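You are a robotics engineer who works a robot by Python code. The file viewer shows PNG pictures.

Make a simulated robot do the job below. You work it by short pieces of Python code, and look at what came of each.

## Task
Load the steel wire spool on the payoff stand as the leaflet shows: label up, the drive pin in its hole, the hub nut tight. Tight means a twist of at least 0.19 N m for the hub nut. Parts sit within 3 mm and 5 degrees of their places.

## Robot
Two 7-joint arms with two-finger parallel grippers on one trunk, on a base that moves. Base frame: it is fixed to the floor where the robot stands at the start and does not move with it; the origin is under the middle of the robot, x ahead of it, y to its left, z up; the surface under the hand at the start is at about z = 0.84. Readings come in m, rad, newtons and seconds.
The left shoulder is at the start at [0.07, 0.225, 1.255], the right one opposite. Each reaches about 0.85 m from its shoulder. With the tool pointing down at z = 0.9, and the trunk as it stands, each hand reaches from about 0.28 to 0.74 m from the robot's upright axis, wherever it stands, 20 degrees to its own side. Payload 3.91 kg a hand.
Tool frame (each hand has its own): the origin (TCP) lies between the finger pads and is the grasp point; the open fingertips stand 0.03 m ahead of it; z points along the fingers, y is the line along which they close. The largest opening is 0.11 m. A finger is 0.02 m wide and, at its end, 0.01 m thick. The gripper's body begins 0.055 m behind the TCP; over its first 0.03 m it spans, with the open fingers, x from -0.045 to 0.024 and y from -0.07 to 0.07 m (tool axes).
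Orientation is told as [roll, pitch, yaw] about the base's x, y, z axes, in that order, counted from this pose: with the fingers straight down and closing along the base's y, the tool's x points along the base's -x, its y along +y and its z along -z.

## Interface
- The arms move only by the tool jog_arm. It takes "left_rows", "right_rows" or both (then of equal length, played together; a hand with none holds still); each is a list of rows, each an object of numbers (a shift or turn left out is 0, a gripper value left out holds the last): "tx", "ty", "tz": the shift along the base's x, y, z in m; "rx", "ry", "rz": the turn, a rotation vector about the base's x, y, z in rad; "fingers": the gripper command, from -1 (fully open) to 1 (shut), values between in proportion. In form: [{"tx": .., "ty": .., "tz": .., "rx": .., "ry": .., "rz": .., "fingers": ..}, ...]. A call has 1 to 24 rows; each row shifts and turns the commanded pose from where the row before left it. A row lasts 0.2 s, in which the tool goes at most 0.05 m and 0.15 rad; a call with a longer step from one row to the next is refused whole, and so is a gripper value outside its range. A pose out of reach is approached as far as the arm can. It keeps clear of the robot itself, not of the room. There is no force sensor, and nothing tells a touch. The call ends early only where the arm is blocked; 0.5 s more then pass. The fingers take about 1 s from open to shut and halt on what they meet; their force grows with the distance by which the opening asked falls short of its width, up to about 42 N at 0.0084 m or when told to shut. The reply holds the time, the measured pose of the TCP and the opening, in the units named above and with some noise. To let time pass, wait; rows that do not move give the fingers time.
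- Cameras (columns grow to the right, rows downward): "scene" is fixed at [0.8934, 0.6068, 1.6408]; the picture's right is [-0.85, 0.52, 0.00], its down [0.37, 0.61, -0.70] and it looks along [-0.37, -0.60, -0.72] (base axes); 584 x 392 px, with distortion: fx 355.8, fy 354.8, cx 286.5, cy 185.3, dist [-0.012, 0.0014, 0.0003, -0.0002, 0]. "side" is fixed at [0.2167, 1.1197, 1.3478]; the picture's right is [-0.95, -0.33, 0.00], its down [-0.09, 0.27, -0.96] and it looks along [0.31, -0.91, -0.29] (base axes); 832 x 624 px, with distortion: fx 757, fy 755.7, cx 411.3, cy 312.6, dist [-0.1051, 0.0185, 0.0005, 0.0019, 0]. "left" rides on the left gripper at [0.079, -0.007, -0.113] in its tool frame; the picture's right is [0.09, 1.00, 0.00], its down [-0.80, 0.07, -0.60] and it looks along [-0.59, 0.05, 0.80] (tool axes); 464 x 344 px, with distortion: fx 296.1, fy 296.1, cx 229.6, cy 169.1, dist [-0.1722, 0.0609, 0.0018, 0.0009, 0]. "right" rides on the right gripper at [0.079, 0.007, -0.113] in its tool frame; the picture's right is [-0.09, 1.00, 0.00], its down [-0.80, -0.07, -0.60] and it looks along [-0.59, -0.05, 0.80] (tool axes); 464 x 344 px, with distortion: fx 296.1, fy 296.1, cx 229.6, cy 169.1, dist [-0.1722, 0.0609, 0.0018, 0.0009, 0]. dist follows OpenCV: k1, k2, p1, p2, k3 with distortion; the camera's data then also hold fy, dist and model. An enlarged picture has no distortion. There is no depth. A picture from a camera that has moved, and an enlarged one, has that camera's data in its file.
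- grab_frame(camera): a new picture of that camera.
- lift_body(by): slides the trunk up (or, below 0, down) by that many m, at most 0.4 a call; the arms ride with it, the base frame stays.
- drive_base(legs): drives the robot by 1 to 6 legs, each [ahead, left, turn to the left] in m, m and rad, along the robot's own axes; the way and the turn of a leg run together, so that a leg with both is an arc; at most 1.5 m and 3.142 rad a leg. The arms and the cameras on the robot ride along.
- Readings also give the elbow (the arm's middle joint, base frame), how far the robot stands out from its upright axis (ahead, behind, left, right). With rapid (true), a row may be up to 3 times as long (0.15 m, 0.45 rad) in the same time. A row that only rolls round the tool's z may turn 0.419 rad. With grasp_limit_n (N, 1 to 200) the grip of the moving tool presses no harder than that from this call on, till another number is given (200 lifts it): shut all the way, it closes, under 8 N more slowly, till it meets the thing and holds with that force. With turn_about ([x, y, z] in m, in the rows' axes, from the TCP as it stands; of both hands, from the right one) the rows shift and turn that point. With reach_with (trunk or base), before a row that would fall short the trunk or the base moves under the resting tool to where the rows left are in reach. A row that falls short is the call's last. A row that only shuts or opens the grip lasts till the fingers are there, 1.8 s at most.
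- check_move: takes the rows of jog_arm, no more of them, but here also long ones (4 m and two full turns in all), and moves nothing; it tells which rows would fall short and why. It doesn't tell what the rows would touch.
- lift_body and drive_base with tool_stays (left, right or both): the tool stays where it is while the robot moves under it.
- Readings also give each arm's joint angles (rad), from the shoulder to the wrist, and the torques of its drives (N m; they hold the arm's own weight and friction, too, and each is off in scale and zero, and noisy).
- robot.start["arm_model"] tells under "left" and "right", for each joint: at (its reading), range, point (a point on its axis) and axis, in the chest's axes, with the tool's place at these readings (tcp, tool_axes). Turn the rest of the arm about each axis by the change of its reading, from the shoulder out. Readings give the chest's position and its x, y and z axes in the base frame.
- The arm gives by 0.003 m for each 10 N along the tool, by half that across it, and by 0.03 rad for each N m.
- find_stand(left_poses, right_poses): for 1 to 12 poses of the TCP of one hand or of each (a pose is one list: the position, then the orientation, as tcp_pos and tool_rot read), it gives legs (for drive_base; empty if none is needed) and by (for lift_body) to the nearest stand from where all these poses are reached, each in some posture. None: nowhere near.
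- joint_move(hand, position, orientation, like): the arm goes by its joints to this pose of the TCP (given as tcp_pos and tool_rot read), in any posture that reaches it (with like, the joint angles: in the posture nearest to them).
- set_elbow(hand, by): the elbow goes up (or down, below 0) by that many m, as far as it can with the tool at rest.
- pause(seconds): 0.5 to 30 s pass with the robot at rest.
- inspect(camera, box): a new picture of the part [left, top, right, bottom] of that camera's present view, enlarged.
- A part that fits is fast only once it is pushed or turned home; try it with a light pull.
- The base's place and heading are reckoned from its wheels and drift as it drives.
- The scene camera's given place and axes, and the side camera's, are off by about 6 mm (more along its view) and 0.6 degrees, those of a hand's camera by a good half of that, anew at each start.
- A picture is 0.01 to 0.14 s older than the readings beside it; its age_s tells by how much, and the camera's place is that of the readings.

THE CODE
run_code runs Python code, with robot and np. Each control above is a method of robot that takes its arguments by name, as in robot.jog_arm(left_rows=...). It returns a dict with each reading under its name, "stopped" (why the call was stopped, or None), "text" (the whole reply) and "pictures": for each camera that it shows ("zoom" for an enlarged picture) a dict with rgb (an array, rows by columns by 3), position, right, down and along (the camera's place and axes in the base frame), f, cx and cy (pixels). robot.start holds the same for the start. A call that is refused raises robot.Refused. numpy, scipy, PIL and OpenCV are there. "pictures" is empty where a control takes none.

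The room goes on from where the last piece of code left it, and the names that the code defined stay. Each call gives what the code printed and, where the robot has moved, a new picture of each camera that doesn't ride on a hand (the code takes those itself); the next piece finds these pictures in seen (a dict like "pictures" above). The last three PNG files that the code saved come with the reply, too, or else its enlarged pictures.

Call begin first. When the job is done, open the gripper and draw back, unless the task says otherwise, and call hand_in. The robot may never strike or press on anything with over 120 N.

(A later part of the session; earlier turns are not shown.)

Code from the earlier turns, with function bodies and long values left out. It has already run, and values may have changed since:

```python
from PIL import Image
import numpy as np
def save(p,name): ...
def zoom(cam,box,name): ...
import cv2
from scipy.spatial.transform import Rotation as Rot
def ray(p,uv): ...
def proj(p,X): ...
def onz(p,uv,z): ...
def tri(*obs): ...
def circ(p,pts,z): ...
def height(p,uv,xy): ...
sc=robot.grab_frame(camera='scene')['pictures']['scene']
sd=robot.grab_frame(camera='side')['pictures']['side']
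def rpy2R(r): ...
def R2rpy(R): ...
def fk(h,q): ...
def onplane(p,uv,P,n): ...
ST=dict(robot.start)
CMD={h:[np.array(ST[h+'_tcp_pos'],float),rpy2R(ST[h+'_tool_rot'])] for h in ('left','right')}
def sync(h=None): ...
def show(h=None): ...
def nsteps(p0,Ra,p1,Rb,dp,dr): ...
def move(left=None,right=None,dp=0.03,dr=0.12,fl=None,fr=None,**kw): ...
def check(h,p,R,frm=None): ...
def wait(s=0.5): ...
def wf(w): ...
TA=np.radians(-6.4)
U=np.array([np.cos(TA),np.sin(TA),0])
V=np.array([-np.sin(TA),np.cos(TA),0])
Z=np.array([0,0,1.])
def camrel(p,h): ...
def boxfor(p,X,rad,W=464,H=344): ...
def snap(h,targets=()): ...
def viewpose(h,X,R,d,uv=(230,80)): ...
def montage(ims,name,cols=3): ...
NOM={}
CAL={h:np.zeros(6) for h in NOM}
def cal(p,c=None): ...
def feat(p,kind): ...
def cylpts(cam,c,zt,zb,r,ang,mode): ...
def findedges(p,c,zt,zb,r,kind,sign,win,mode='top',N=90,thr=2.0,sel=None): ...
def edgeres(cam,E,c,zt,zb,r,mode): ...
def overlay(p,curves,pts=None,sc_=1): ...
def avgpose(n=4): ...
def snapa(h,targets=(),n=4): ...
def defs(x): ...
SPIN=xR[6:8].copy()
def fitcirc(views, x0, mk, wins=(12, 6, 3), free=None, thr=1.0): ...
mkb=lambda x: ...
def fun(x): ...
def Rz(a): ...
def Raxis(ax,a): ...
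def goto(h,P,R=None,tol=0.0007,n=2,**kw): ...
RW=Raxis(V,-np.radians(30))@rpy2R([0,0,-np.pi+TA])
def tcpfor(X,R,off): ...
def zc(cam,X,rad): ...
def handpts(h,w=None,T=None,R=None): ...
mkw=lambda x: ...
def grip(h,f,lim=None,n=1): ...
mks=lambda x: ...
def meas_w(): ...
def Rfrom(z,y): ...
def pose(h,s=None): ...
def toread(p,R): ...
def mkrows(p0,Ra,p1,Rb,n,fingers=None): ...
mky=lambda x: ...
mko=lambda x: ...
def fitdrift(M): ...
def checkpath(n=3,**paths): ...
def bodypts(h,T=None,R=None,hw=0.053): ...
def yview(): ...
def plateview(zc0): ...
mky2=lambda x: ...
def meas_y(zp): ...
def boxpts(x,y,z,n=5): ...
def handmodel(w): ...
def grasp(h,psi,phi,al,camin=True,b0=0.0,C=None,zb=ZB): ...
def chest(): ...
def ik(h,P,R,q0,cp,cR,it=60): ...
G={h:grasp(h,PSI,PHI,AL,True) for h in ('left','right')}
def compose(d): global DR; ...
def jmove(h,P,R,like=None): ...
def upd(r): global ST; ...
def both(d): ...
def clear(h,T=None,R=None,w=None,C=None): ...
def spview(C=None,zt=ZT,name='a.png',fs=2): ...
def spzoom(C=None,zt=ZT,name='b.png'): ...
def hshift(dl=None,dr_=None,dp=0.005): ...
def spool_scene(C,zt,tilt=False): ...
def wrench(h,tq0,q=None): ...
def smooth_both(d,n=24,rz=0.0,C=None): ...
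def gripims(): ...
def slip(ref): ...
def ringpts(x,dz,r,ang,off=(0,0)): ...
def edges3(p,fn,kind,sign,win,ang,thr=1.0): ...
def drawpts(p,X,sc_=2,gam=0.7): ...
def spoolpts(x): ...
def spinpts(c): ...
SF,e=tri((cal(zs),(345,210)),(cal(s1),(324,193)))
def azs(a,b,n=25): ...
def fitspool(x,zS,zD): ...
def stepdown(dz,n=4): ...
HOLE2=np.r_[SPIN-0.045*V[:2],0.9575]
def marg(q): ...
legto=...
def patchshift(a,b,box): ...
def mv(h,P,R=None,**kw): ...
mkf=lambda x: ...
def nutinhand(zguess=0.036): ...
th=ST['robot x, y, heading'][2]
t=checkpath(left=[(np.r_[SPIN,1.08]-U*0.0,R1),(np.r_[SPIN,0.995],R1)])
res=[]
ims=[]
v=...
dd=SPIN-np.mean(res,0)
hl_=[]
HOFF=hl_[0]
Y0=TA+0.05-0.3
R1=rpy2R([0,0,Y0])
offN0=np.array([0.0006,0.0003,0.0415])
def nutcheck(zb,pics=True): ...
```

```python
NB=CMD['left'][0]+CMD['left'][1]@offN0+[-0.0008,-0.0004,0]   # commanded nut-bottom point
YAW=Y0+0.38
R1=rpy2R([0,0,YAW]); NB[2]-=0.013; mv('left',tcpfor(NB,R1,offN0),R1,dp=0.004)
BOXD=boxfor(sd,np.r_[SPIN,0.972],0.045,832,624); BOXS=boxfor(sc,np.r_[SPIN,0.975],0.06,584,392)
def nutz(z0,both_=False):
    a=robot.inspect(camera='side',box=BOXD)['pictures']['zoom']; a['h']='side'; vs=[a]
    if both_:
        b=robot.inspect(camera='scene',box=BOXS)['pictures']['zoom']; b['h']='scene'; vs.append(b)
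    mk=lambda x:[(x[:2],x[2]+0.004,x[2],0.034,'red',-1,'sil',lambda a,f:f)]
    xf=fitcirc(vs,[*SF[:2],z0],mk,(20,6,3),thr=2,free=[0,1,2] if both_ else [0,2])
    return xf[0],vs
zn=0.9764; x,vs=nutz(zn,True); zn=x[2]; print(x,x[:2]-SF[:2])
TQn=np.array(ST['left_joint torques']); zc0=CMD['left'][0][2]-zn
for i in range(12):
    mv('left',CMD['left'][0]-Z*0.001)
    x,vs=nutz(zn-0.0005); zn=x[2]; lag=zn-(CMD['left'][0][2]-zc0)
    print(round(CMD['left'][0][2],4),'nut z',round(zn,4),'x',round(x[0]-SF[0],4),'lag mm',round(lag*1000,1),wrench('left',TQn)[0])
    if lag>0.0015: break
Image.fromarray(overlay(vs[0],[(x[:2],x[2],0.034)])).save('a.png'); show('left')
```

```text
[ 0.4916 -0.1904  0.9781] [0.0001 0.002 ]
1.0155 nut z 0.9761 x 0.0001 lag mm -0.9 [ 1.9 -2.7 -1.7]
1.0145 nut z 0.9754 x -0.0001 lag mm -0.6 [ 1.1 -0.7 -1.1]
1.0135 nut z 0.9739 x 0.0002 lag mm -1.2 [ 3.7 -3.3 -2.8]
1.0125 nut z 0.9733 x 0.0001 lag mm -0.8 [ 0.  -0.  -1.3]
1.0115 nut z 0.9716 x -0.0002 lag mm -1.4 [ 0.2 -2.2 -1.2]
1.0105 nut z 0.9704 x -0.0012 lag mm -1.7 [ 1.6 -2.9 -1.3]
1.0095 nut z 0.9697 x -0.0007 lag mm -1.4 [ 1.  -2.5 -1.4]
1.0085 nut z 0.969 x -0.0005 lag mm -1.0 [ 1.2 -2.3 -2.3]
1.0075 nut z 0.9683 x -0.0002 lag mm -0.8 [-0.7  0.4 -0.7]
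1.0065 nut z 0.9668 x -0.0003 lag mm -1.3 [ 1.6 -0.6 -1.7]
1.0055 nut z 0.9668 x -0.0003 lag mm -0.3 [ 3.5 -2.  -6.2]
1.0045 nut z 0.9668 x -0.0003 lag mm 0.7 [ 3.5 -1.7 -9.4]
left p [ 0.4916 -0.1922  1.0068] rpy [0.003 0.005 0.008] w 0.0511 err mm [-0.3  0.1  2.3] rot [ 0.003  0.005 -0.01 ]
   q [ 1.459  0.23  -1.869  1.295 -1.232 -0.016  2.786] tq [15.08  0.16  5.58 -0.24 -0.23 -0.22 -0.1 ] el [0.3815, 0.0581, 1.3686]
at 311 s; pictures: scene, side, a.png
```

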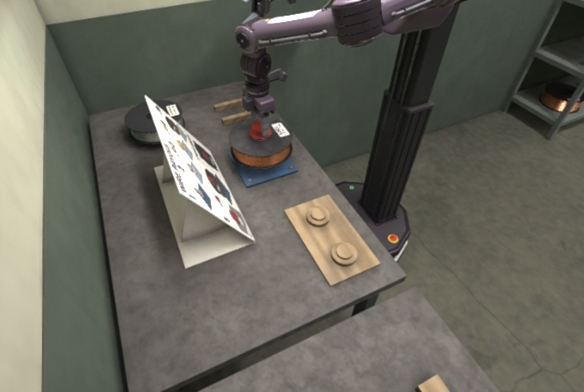

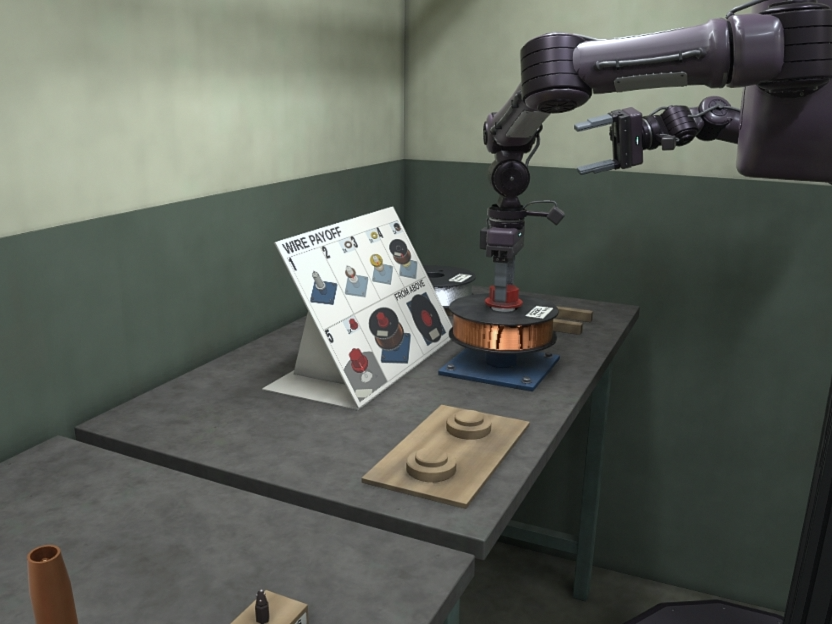

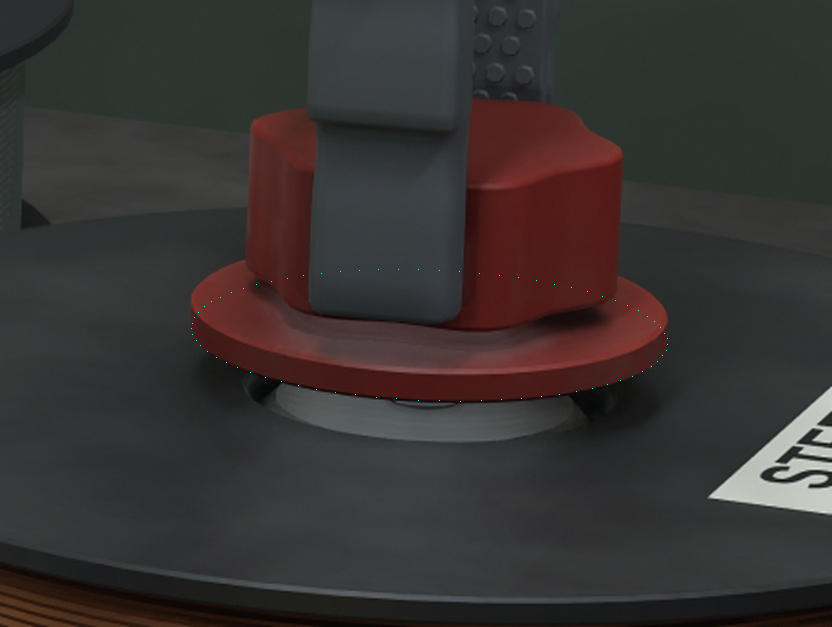

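```python
NB=CMD['left'][0]+CMD['left'][1]@offN0
def turn(da,dz=0.0,step=0.14,off=None):
    global YAW,NB
    off=offN0 if off is None else off
    n=int(np.ceil(abs(da)/step)); rows=[]; prev=CMD['left']
    for i in range(1,n+1):
        R=rpy2R([0,0,YAW+da*i/n]); cur=[tcpfor(NB+Z*dz*i/n,R,off),R]; rows+=mkrows(*prev,*cur,1); prev=cur
    for i in range(0,n,24):
        r=upd(robot.jog_arm(left_rows=rows[i:i+24]))
        if r.get('stopped'): print(r['text']); raise RuntimeError('turn stopped')
    YAW+=da; NB=NB+Z*dz; CMD['left']=prev
def yawerr():
    return Rot.from_matrix(pose('left')[1]@CMD['left'][1].T).as_rotvec()[2]
TOT=0
def report():
    global zn
    x,vs=nutz(zn); zn=x[2]
    print('turned',round(np.degrees(TOT)),'q7',ST['left_joint angles'][6],'tq7',ST['left_joint torques'][6],'yawerr',round(yawerr(),3),'nut z',round(zn,4),'x',round(x[0]-SF[0],4),'cmd',round(NB[2],4),'F',wrench('left',TQn)[0],'w',ST['left_width'])
    return x,vs
for k in range(5):
    turn(-np.pi/3,-0.00175/6); TOT+=np.pi/3; x,vs=report()
    if abs(ST['left_joint torques'][6]+0.07)>0.3: break
Image.fromarray(overlay(vs[0],[(x[:2],x[2],0.034)])).save('a.png')
```

```text
turned 60 q7 1.855 tq7 -0.1 yawerr -0.005 nut z 0.9665 x -0.0003 cmd 0.9627 F [ 5.6 -3.1 -9.4] w 0.0511
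turned 120 q7 0.906 tq7 -0.1 yawerr -0.002 nut z 0.9662 x -0.0003 cmd 0.9624 F [  6.9  -1.2 -11.3] w 0.0511
turned 180 q7 -0.148 tq7 -0.08 yawerr -0.001 nut z 0.9659 x -0.0003 cmd 0.9621 F [  8.7  -1.8 -10.1] w 0.0511
turned 240 q7 -1.216 tq7 -0.11 yawerr -0.0 nut z 0.9656 x -0.0003 cmd 0.9618 F [ 6.9  0.1 -9.6] w 0.0511
turned 300 q7 -2.253 tq7 -0.08 yawerr -0.0 nut z 0.9653 x -0.0003 cmd 0.9615 F [ 10.1   0.6 -10.8] w 0.0511
at 321 s; pictures: scene, side, a.png
```

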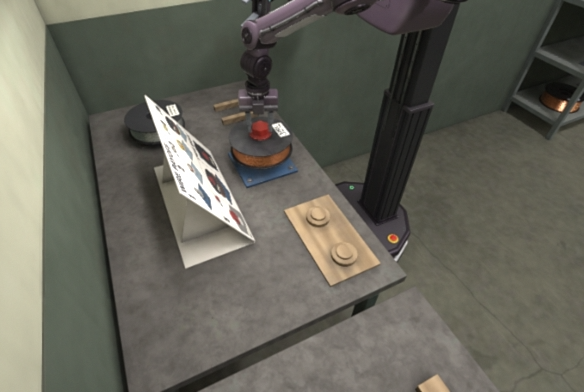

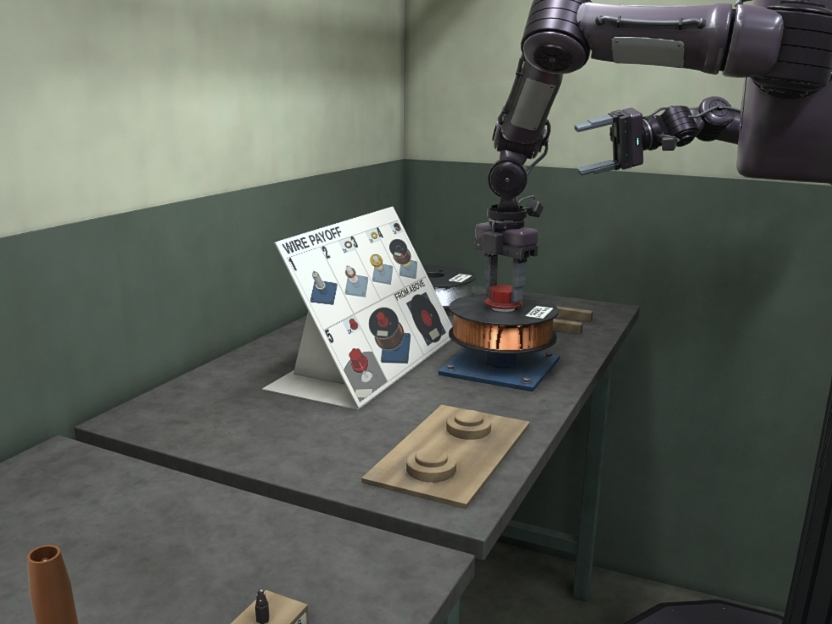

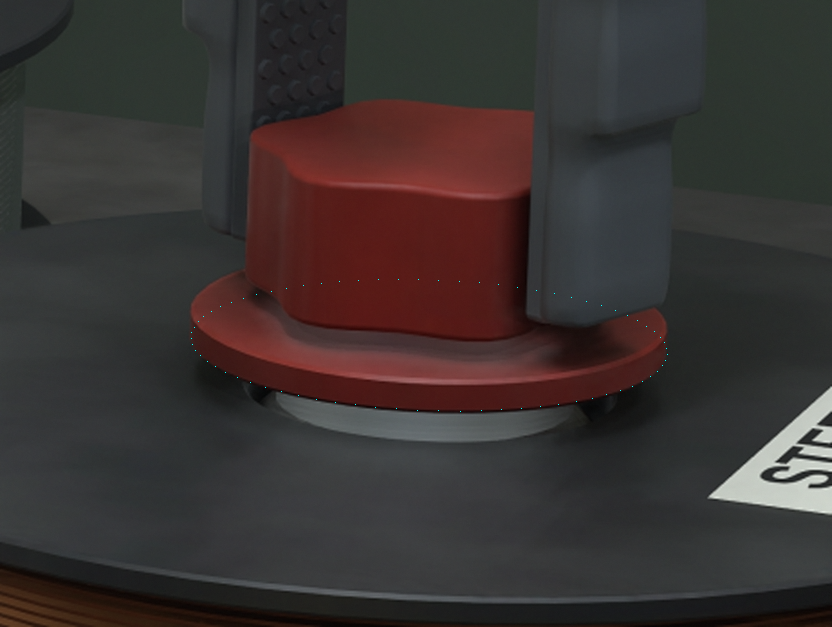

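```python
ZERO=np.array([0,0,0.0415])
def regrip(back=5*np.pi/3,look=False):
    global NB,YAW,offN0
    NB=NB.copy(); NB[2]=zn-0.0012
    mv('left',tcpfor(NB,CMD['left'][1],offN0))
    grip('left',wf(0.072)); offN0=ZERO
    turn(back,0)
    v,xn,off=nutinhand(0.039)
    e=pose('left')[1]@np.r_[off[:2],0]
    if np.linalg.norm(e)>0.0004 and np.linalg.norm(e)<0.004:
        NB=NB+e*[1,1,0]; mv('left',tcpfor(NB,CMD['left'][1],offN0))
    grip('left',1,25); wait(0.5); print('regrip w',ST['left_width'],'tq7',ST['left_joint torques'][6],'q7',ST['left_joint angles'][6])
    return v
for stroke in range(4):
    regrip(); TQn=np.array(ST['left_joint torques'])
    stop=False
    for k in range(5):
        if zn<0.9594: stop=True; break
        turn(-np.pi/3,-0.00175/6); TOT+=np.pi/3; x,vs=report()
        if abs(ST['left_joint torques'][6]+0.08)>0.13: stop=True; break
    if stop: break
Image.fromarray(overlay(vs[0],[(x[:2],x[2],0.034)])).save('a.png')
```

```text
(array([ 0.4915, -0.1913,  0.9683,  0.034 ]), 0.26, 53) in tool [-0.0003 -0.0011  0.0385]
regrip w 0.051 tq7 -0.11 q7 2.698
turned 360 q7 1.73 tq7 -0.18 yawerr -0.005 nut z 0.9651 x -0.0003 cmd 0.9638 F [-1.1 -0.8  0.5] w 0.051
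turned 420 q7 0.785 tq7 -0.11 yawerr -0.007 nut z 0.9648 x -0.0003 cmd 0.9635 F [ 6.  -6.4 -1.3] w 0.051
turned 480 q7 -0.154 tq7 -0.07 yawerr -0.012 nut z 0.9645 x -0.0003 cmd 0.9632 F [11.2 -8.3 -3.9] w 0.051
turned 540 q7 -1.201 tq7 -0.12 yawerr -0.012 nut z 0.9642 x -0.0003 cmd 0.9629 F [10.5 -4.8 -3.4] w 0.051
turned 600 q7 -2.248 tq7 -0.07 yawerr -0.006 nut z 0.9639 x -0.0003 cmd 0.9627 F [ 9.1 -3.  -1.8] w 0.051
(array([ 0.4919, -0.1919,  0.9672,  0.034 ]), 0.46, 53) in tool [ 0.0006 -0.0003  0.0399]
regrip w 0.0512 tq7 -0.05 q7 2.709
turned 660 q7 1.74 tq7 -0.13 yawerr -0.01 nut z 0.9636 x -0.0003 cmd 0.9624 F [ 4.4 -4.5  1.9] w 0.0512
turned 720 q7 0.796 tq7 -0.14 yawerr -0.008 nut z 0.9633 x -0.0003 cmd 0.9621 F [ 6.8 -5.1 -0.4] w 0.0512
turned 780 q7 -0.143 tq7 -0.04 yawerr -0.008 nut z 0.963 x -0.0003 cmd 0.9618 F [ 7.  -5.7 -1.6] w 0.0512
turned 840 q7 -1.208 tq7 -0.1 yawerr -0.009 nut z 0.9627 x -0.0003 cmd 0.9615 F [5.6 1.3 1.8] w 0.0512
turned 900 q7 -2.239 tq7 -0.01 yawerr -0.01 nut z 0.9624 x -0.0003 cmd 0.9612 F [11.9 -0.2 -1.4] w 0.0512
(array([ 0.4912, -0.1918,  0.9659,  0.034 ]), 0.23, 53) in tool [-0.0007  0.0012  0.0411]
regrip w 0.051 tq7 -0.04 q7 2.704
turned 960 q7 1.724 tq7 -0.03 yawerr -0.02 nut z 0.9621 x -0.0002 cmd 0.9609 F [ 5.3 -1.9 -1. ] w 0.051
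turned 1020 q7 0.771 tq7 -0.06 yawerr -0.021 nut z 0.9618 x -0.0003 cmd 0.9606 F [ 5.2 -3.6 -6.2] w 0.051
turned 1080 q7 -0.171 tq7 -0.1 yawerr -0.02 nut z 0.9615 x -0.0003 cmd 0.9603 F [ 8.3 -3.4 -5.3] w 0.051
turned 1140 q7 -1.204 tq7 -0.1 yawerr -0.019 nut z 0.9612 x -0.0003 cmd 0.96 F [ 8.  -2.  -6.4] w 0.051
turned 1200 q7 -2.258 tq7 -0.12 yawerr -0.017 nut z 0.961 x -0.0003 cmd 0.9598 F [11.2  1.2 -4.7] w 0.051
(array([ 0.4917, -0.1915,  0.9637,  0.034 ]), 0.21, 53) in tool [ 0.0002 -0.0009  0.0428]
regrip w 0.0511 tq7 -0.09 q7 2.723
turned 1260 q7 1.744 tq7 -0.09 yawerr -0.02 nut z 0.9607 x -0.0003 cmd 0.9595 F [ 2.3 -4.   0.8] w 0.0511
turned 1320 q7 0.792 tq7 -0.11 yawerr -0.021 nut z 0.9604 x -0.0003 cmd 0.9592 F [ 3.6 -5.3  0.2] w 0.0511
turned 1380 q7 -0.152 tq7 -0.12 yawerr -0.023 nut z 0.9601 x -0.0003 cmd 0.9589 F [ 7.2 -3.  -2.2] w 0.0511
turned 1440 q7 -1.194 tq7 -0.41 yawerr -0.012 nut z 0.9598 x -0.0003 cmd 0.9586 F [ 7.2 -0.5 -1.8] w 0.0511
at 409 s; pictures: scene, side, a.png
```

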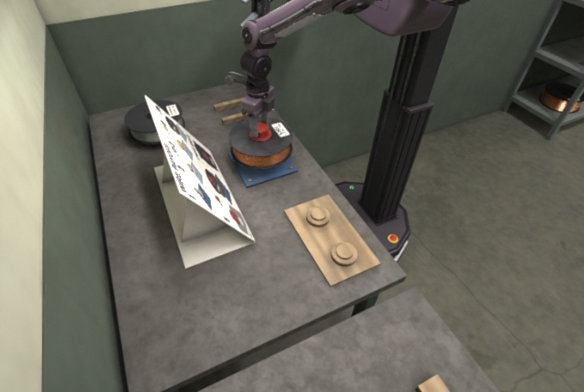

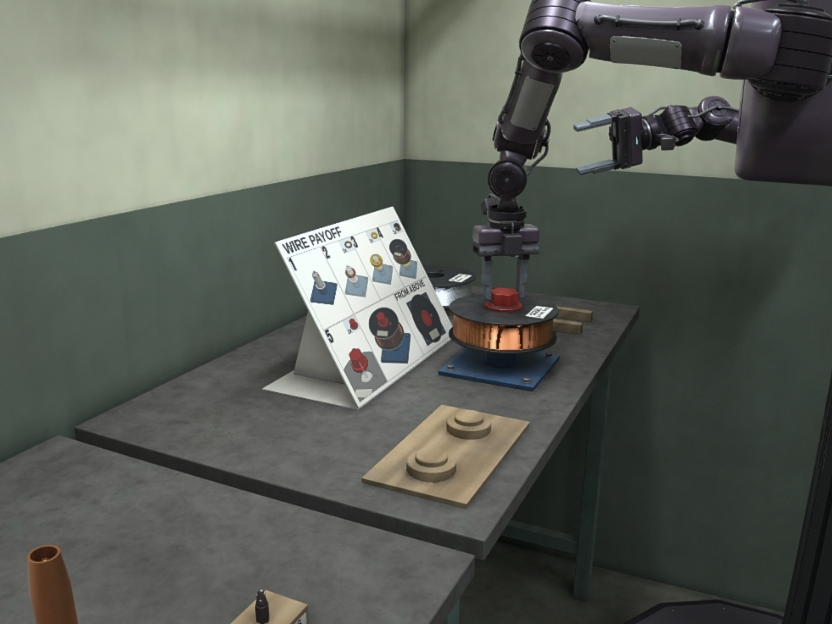

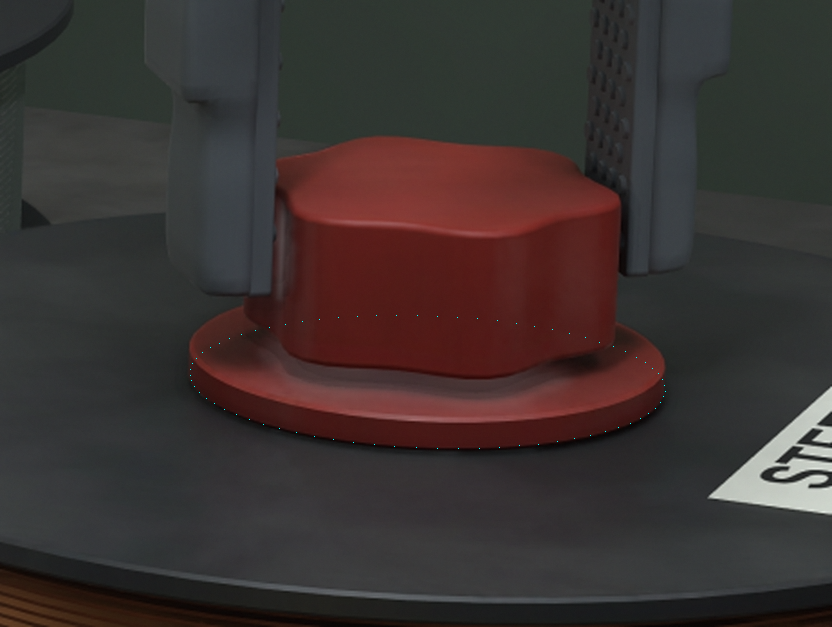

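```python
def knobaz():
    v=snap('left',[(pose('left')[0]-Z*0.025,0.05)]); return v
def spoolaz():
    z=zc('scene',np.r_[SPIN,0.96],0.115); return z
zS0=spoolaz()
k0=robot.inspect(camera='side',box=BOXD)['pictures']['zoom']
def tq7(n=3):
    out=[]
    for i in range(n):
        upd(robot.jog_arm(left_rows=[dict(tx=0.0)])); out.append(ST['left_joint torques'][6])
    return out
print('hold',tq7(),ST['left_joint angles'][6],round(yawerr(),3))
for i in range(4):
    turn(-np.radians(1.5),0); TOT+=np.radians(1.5); t=ST['left_joint torques'][6]
    print(round(np.degrees(TOT),1),t,ST['left_joint angles'][6],round(yawerr(),3),ST['left_width'])
    if t<-0.55: break
k1=robot.inspect(camera='side',box=BOXD)['pictures']['zoom']; zS1=spoolaz()
montage([k0,k1],'a.png',2); montage([zS0,zS1],'b.png',2)
print('label shift',patchshift(zS0,zS1,(340,120,450,220)))
```

```text
hold [-0.4, -0.38, -0.36] -1.194 -0.012
1441.5 -0.65 -1.208 -0.005 0.0511
label shift [ 0.02 -0.01]
at 411 s; pictures: scene, side, a.png, b.png
```

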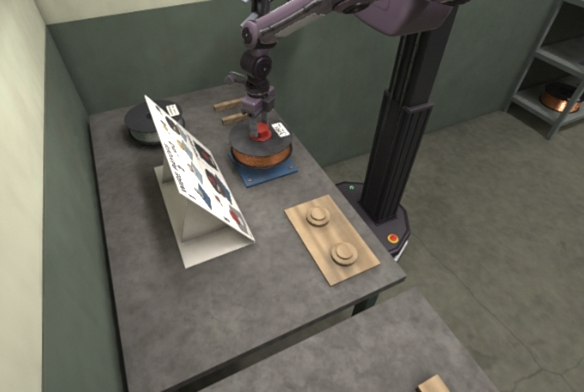

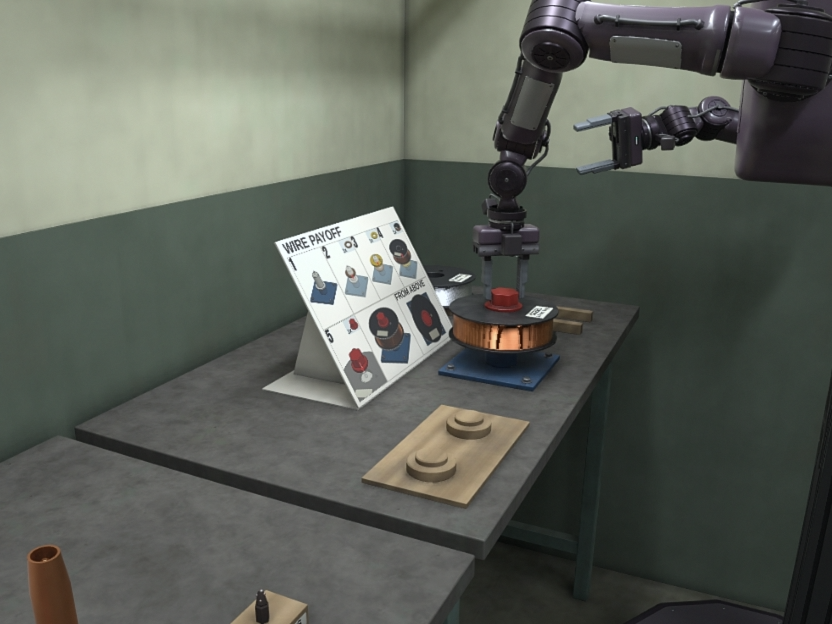

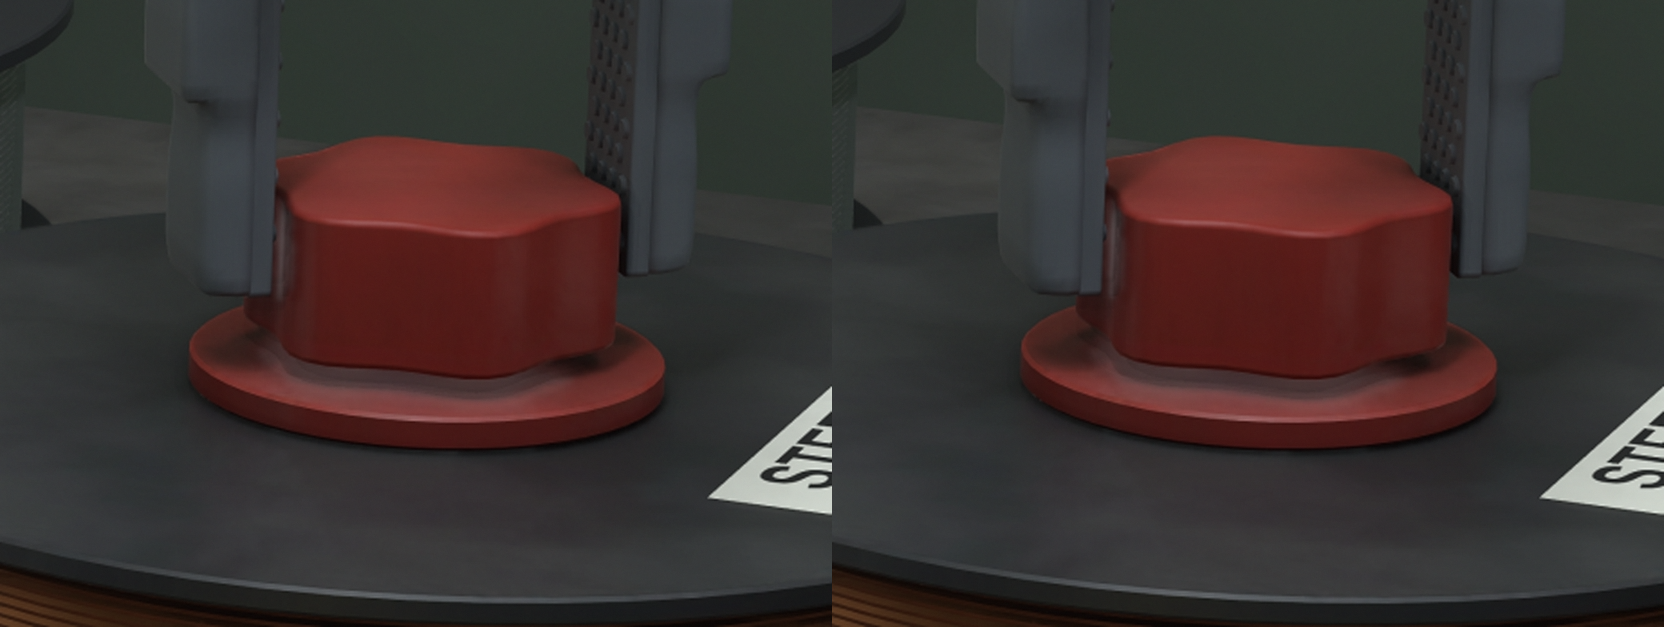

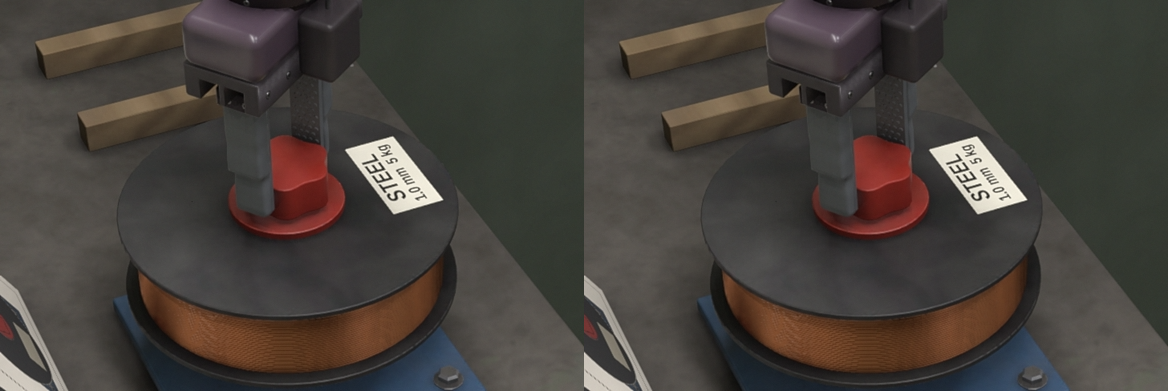

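```python
print('hold',tq7(2))
grip('left',wf(0.085)); wait(0.5); print('free',tq7(2))
sync(); mv('left',CMD['left'][0]+Z*0.06,dp=0.015,fl=-1); 
k2=robot.inspect(camera='side',box=BOXD)['pictures']['zoom']
print('knob shift',patchshift(k1,k2,(290,130,590,460)))
x,vs=nutz(zn,True); print('nut',x,x[:2]-SF[:2])
mv('left',CMD['left'][0]+Z*0.04)
Pv=np.r_[HOLE2[:2],1.25]-RW@(NOM['left']['t']+CAL['left'][:3])
t=checkpath(left=[(Pv,RW)]); print(t)
if 'every row' in t:
    mv('left',Pv,RW)
    v=snapa('left',[(np.r_[SPIN,0.9575],0.115),(HOLE2,0.035)],1)
    montage([cv2.resize((255*(np.asarray(i['rgb'])/255.)**0.7).astype(np.uint8),None,fx=2,fy=2,interpolation=cv2.INTER_CUBIC) for i in v[1:]],'b.png',2)
save(zc('side',np.r_[SPIN,0.93],0.10),'a.png'); show()
```

```text
hold [-0.58, -0.58]
free [-0.01, -0.03]
knob shift [-0.15  0.07]
nut [ 0.4912 -0.1923  0.9598] [-0.0003  0.0002]
every row is in reach
left p [ 0.475  -0.2378  1.1108] rpy [-0.002  0.527  3.032] w 0.1098 err mm [-0.4  1.5  1.3] rot [ 0.001 -0.004  0.003]
   q [ 1.796  0.164 -1.983  1.796 -1.19  -0.393  0.065] tq [15.28  1.24  8.07 -1.01  0.03 -0.61 -0.09] el [0.3747, 0.0403, 1.4598]
right p [ 0.381  -0.4491  1.2356] rpy [ 1.331 -0.253 -1.031] w 0.0819 err mm [-0.3 -0.  -0.5] rot [0. 0. 0.]
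   q [-0.674  0.721  0.574  2.466 -0.632 -0.037  2.278] tq [1.7  5.31 4.99 6.14 1.66 0.53 0.01] el [-0.1215, -0.5933, 1.22]
at 419 s; pictures: scene, side, b.png, a.png
```

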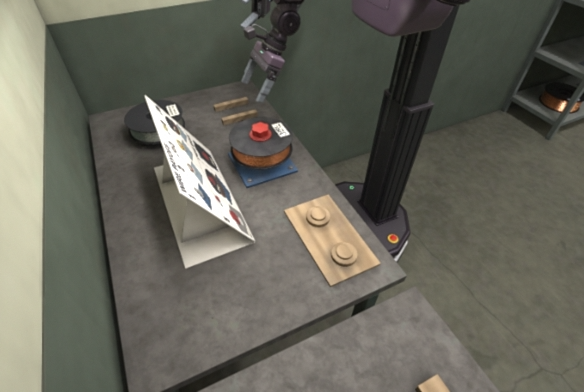

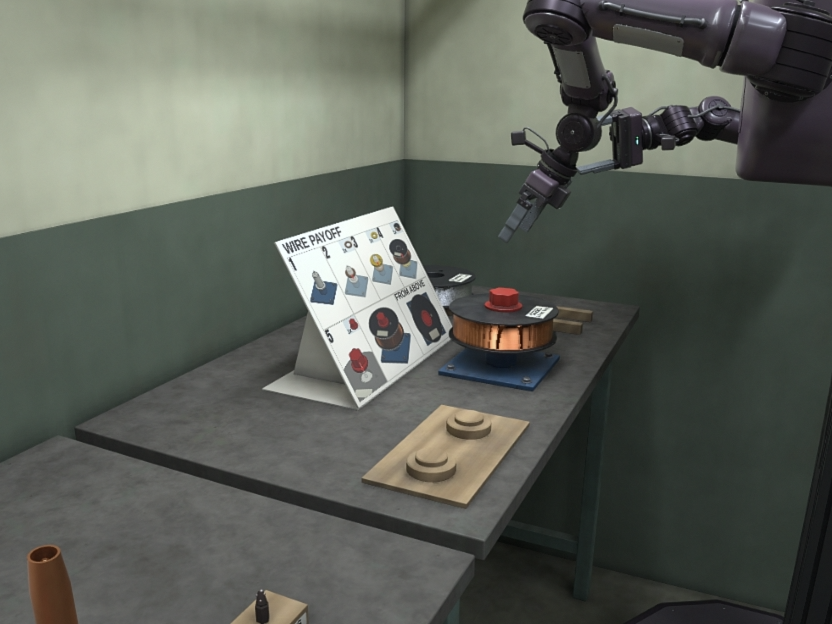

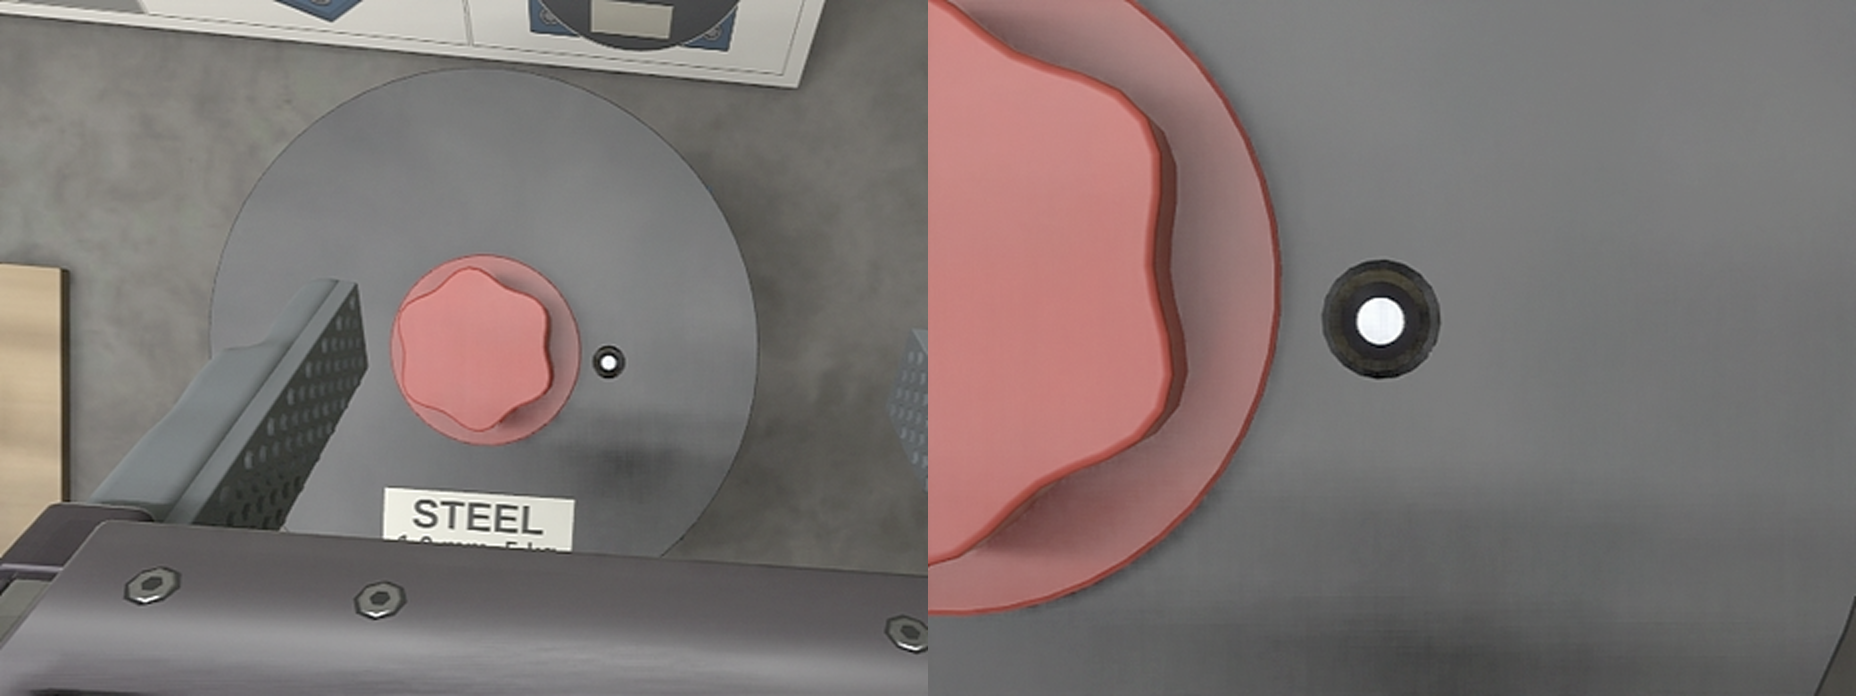

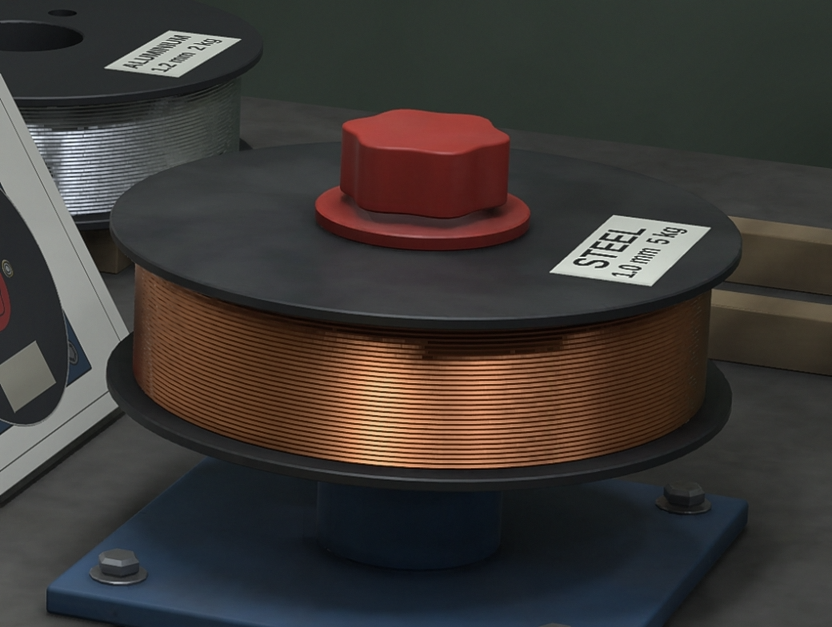

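```python
sync(); mv('left',np.r_[(0.44*U+0.08*V)[:2],1.15],RW)
Rh=Rfrom(np.cos(np.radians(62))*U+np.sin(np.radians(62))*V-0.12*Z, G['right'][1][:,1]*[0,0,1]); print(Rh, G['right'][1])
ims=[]
poses=[]
for zc_h in (0.9605,0.899):
    tgt=np.r_[SPIN,zc_h]
    dirc=Rh@NOM['right']['C']@np.array([0,(45-169.1)/296.1,1]); dirc[2]=0; dirc/=np.linalg.norm(dirc)
    P=tgt-dirc*0.34-Rh@(NOM['right']['t']+CAL['right'][:3]); poses.append((P,Rh)); print(P@U,P@V,P[2],clear('right',P,Rh,C=np.r_[SPIN,0]))
print(checkpath(right=[(poses[0][0]+Z*0.12,Rh)]+poses))
```

```text
[[-0.8251  0.0673  0.5609]
 [ 0.565   0.0983  0.8192]
 [ 0.      0.9929 -0.1191]] [[-0.6011  0.0381  0.7982]
 [ 0.759   0.3399  0.5554]
 [-0.2501  0.9397 -0.2333]]
0.4092576052582532 -0.3281584467308458 0.9382238517617711 {'f-': (0.0423, 0.1926, -0.387), 'f+': (0.1353, 0.1817, -0.377), 'body': (0.0482, 0.2653, -0.44), 'cam': (0.0823, 0.3199, -0.428), 'wrist': (0.0699, 0.3463, -0.556)}
0.4092576052582532 -0.3281584467308458 0.8767238517617711 {'f-': (-0.0192, 0.1926, -0.387), 'f+': (0.0738, 0.1817, -0.377), 'body': (-0.0133, 0.2653, -0.44), 'cam': (0.0208, 0.3199, -0.428), 'wrist': (0.0084, 0.3463, -0.556)}
every row is in reach
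at 422 s; pictures: scene, side
```

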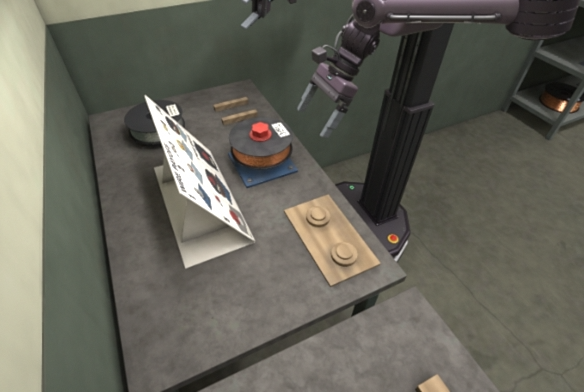

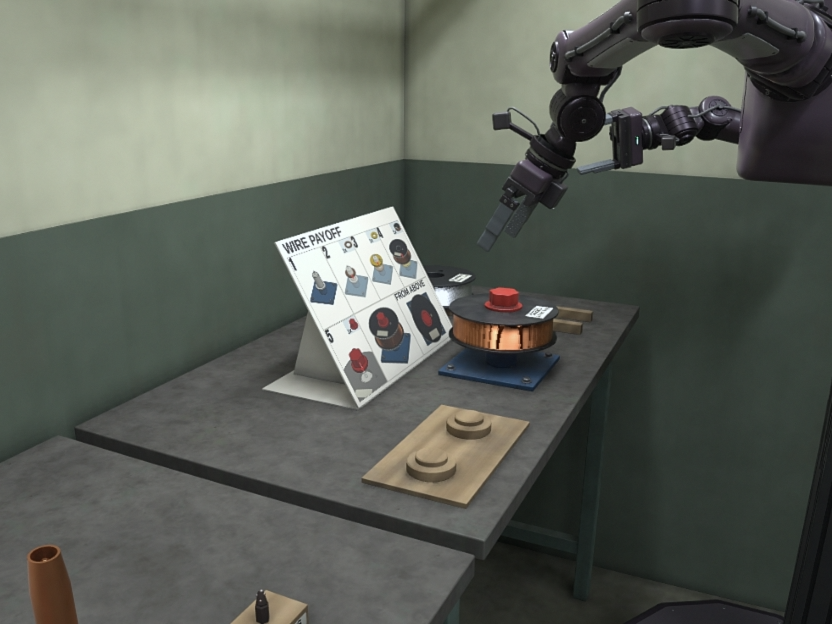

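```python
P1,P2=poses[0][0],poses[1][0]-U*0.125
H=np.concatenate([P2+p@Rh.T for p in handmodel(0.082).values()]); print('max u at low pose',(H@U).max())
t=checkpath(right=[(P1+Z*0.12,Rh),(P1,Rh),(P1-U*0.125,Rh),(P2,Rh)]); print(t)
if 'every row' in t and (H@U).max()<0.32:
    mv('right',P1+Z*0.12,Rh); mv('right',P1,Rh,dp=0.02); show('right')
    a=snapa('right',[(np.r_[SPIN,0.962],0.055)],1)[1]
    mv('right',P1-U*0.125,Rh); mv('right',P2,Rh,dp=0.015); show('right')
    b=snapa('right',[(np.r_[SPIN,0.90],0.07)],1)[1]
    montage([cv2.resize(np.rot90((255*(np.asarray(i['rgb'])/255.)**0.6).astype(np.uint8)).copy(),None,fx=2,fy=2,interpolation=cv2.INTER_CUBIC) for i in (a,b)],'a.png',2)
```

```text
max u at low pose 0.309923604356426
every row is in reach
right p [ 0.3706 -0.3731  0.9387] rpy [ 1.448  0.001 -0.599] w 0.0819 err mm [ 0.5 -1.3  0.5] rot [-0.002  0.003  0.002]
   q [-0.157  0.648 -0.337  1.421 -0.731  0.632  1.642] tq [ 5.7   6.92  4.66  8.3   0.15  0.85 -0.01] el [-0.0136, -0.5729, 1.1616]
right p [ 0.2469 -0.3563  0.879 ] rpy [ 1.448  0.001 -0.599] w 0.0819 err mm [1.  1.5 2.3] rot [-0.002  0.003  0.002]
   q [-0.391  0.663 -0.407  1.382 -0.642  0.789  1.445] tq [ 1.39  5.75  3.26  6.98 -0.17  0.8   0.02] el [-0.0704, -0.5673, 1.1734]
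at 430 s; pictures: scene, side, a.png
```

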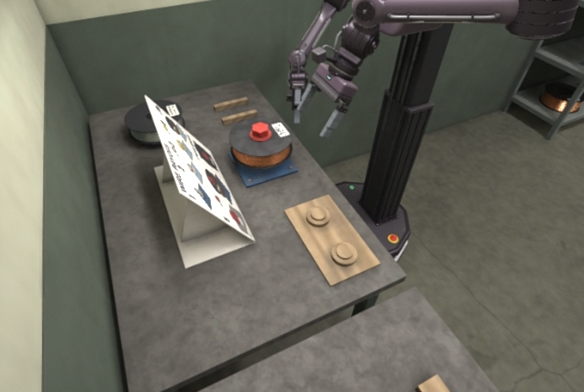

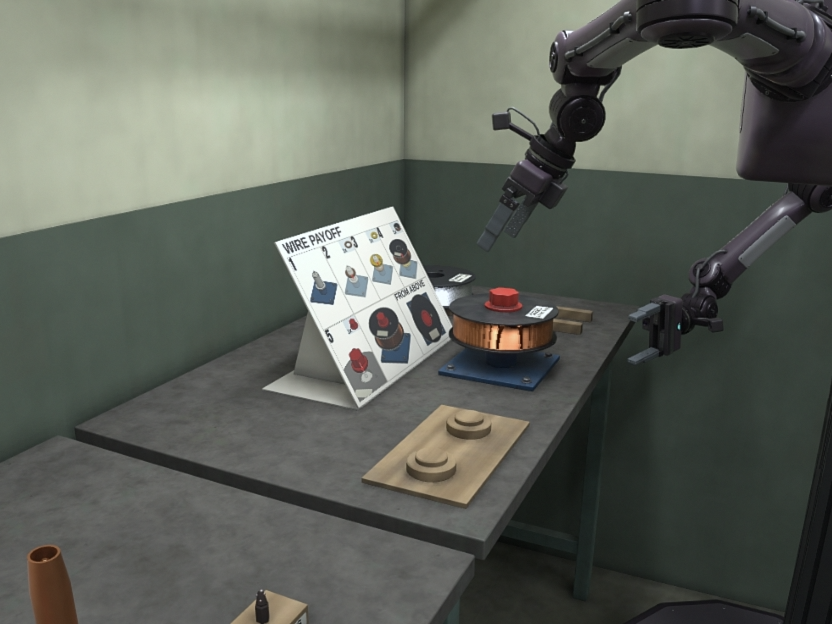

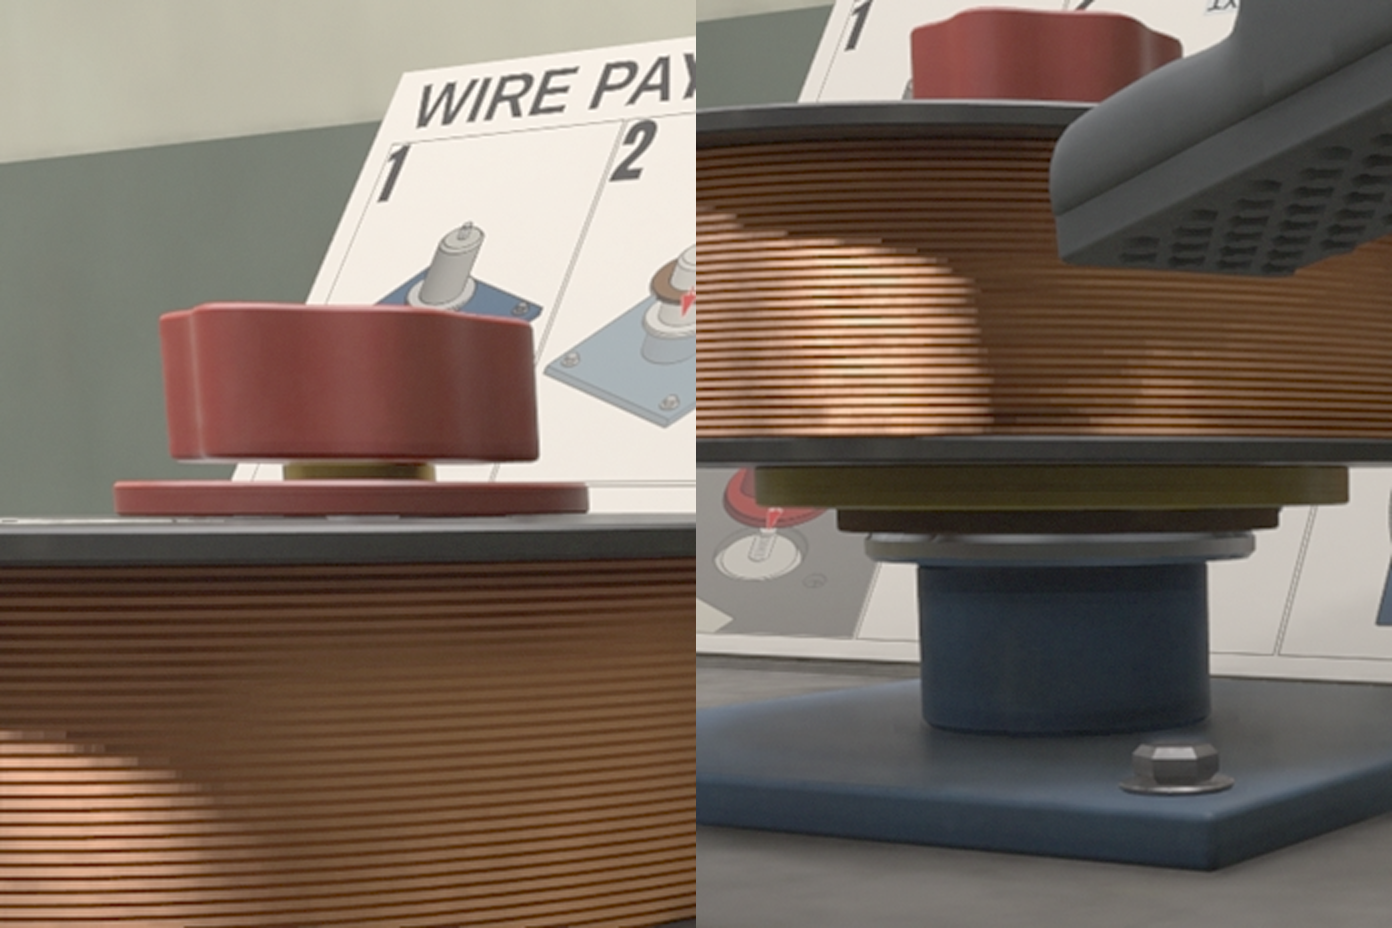

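```python
mv('right',CMD['right'][0]+Z*0.10,dp=0.02); mv('right',CMD['right'][0]+Z*0.08+U*0.04,fr=-1); wait(2); show()
sc1=robot.grab_frame(camera='scene')['pictures']['scene']; sd1=robot.grab_frame(camera='side')['pictures']['side']
print('leaflet',patchshift(sd,sd1,(270,205,420,400)),'alu',patchshift(sc,sc1,(120,95,190,150)),'board',patchshift(sd,sd1,(355,475,500,510)),'other table',patchshift(sd,sd1,(15,535,320,624)))
x,vs=nutz(zn,True); print(x)
k3=robot.inspect(camera='side',box=BOXD)['pictures']['zoom']; print('knob shift',patchshift(k2,k3,(290,130,590,460)))
```

```text
left p [0.4447 0.0282 1.1512] rpy [-0.005  0.52   3.028] w 0.1098 err mm [-1.5 -2.3  1.2] rot [0.005 0.003 0.001]
   q [ 2.046  1.26  -2.15   2.356 -1.121 -0.442 -0.559] tq [ 9.69 -3.67  7.35 -0.13  0.49 -0.45 -0.07] el [0.2195, 0.3127, 1.4409]
right p [ 0.2855 -0.3642  1.0585] rpy [ 1.454  0.    -0.601] w 0.1099 err mm [-0.1 -1.9  1.8] rot [ 0.002 -0.001 -0.   ]
   q [-0.73   0.792  0.054  2.047 -0.607  0.541  1.855] tq [1.02 5.69 4.22 8.35 0.49 0.81 0.03] el [-0.1256, -0.596, 1.2351]
leaflet [ 0.   -0.01] alu [ 0.03 -0.01] board [ 0.01 -0.  ] other table [-0.03  0.05]
[ 0.4912 -0.1923  0.9598]
knob shift [-0.01  0.01]
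at 435 s; pictures: scene, side, 732_zoom.png, 733_zoom.png, 734_zoom.png
```

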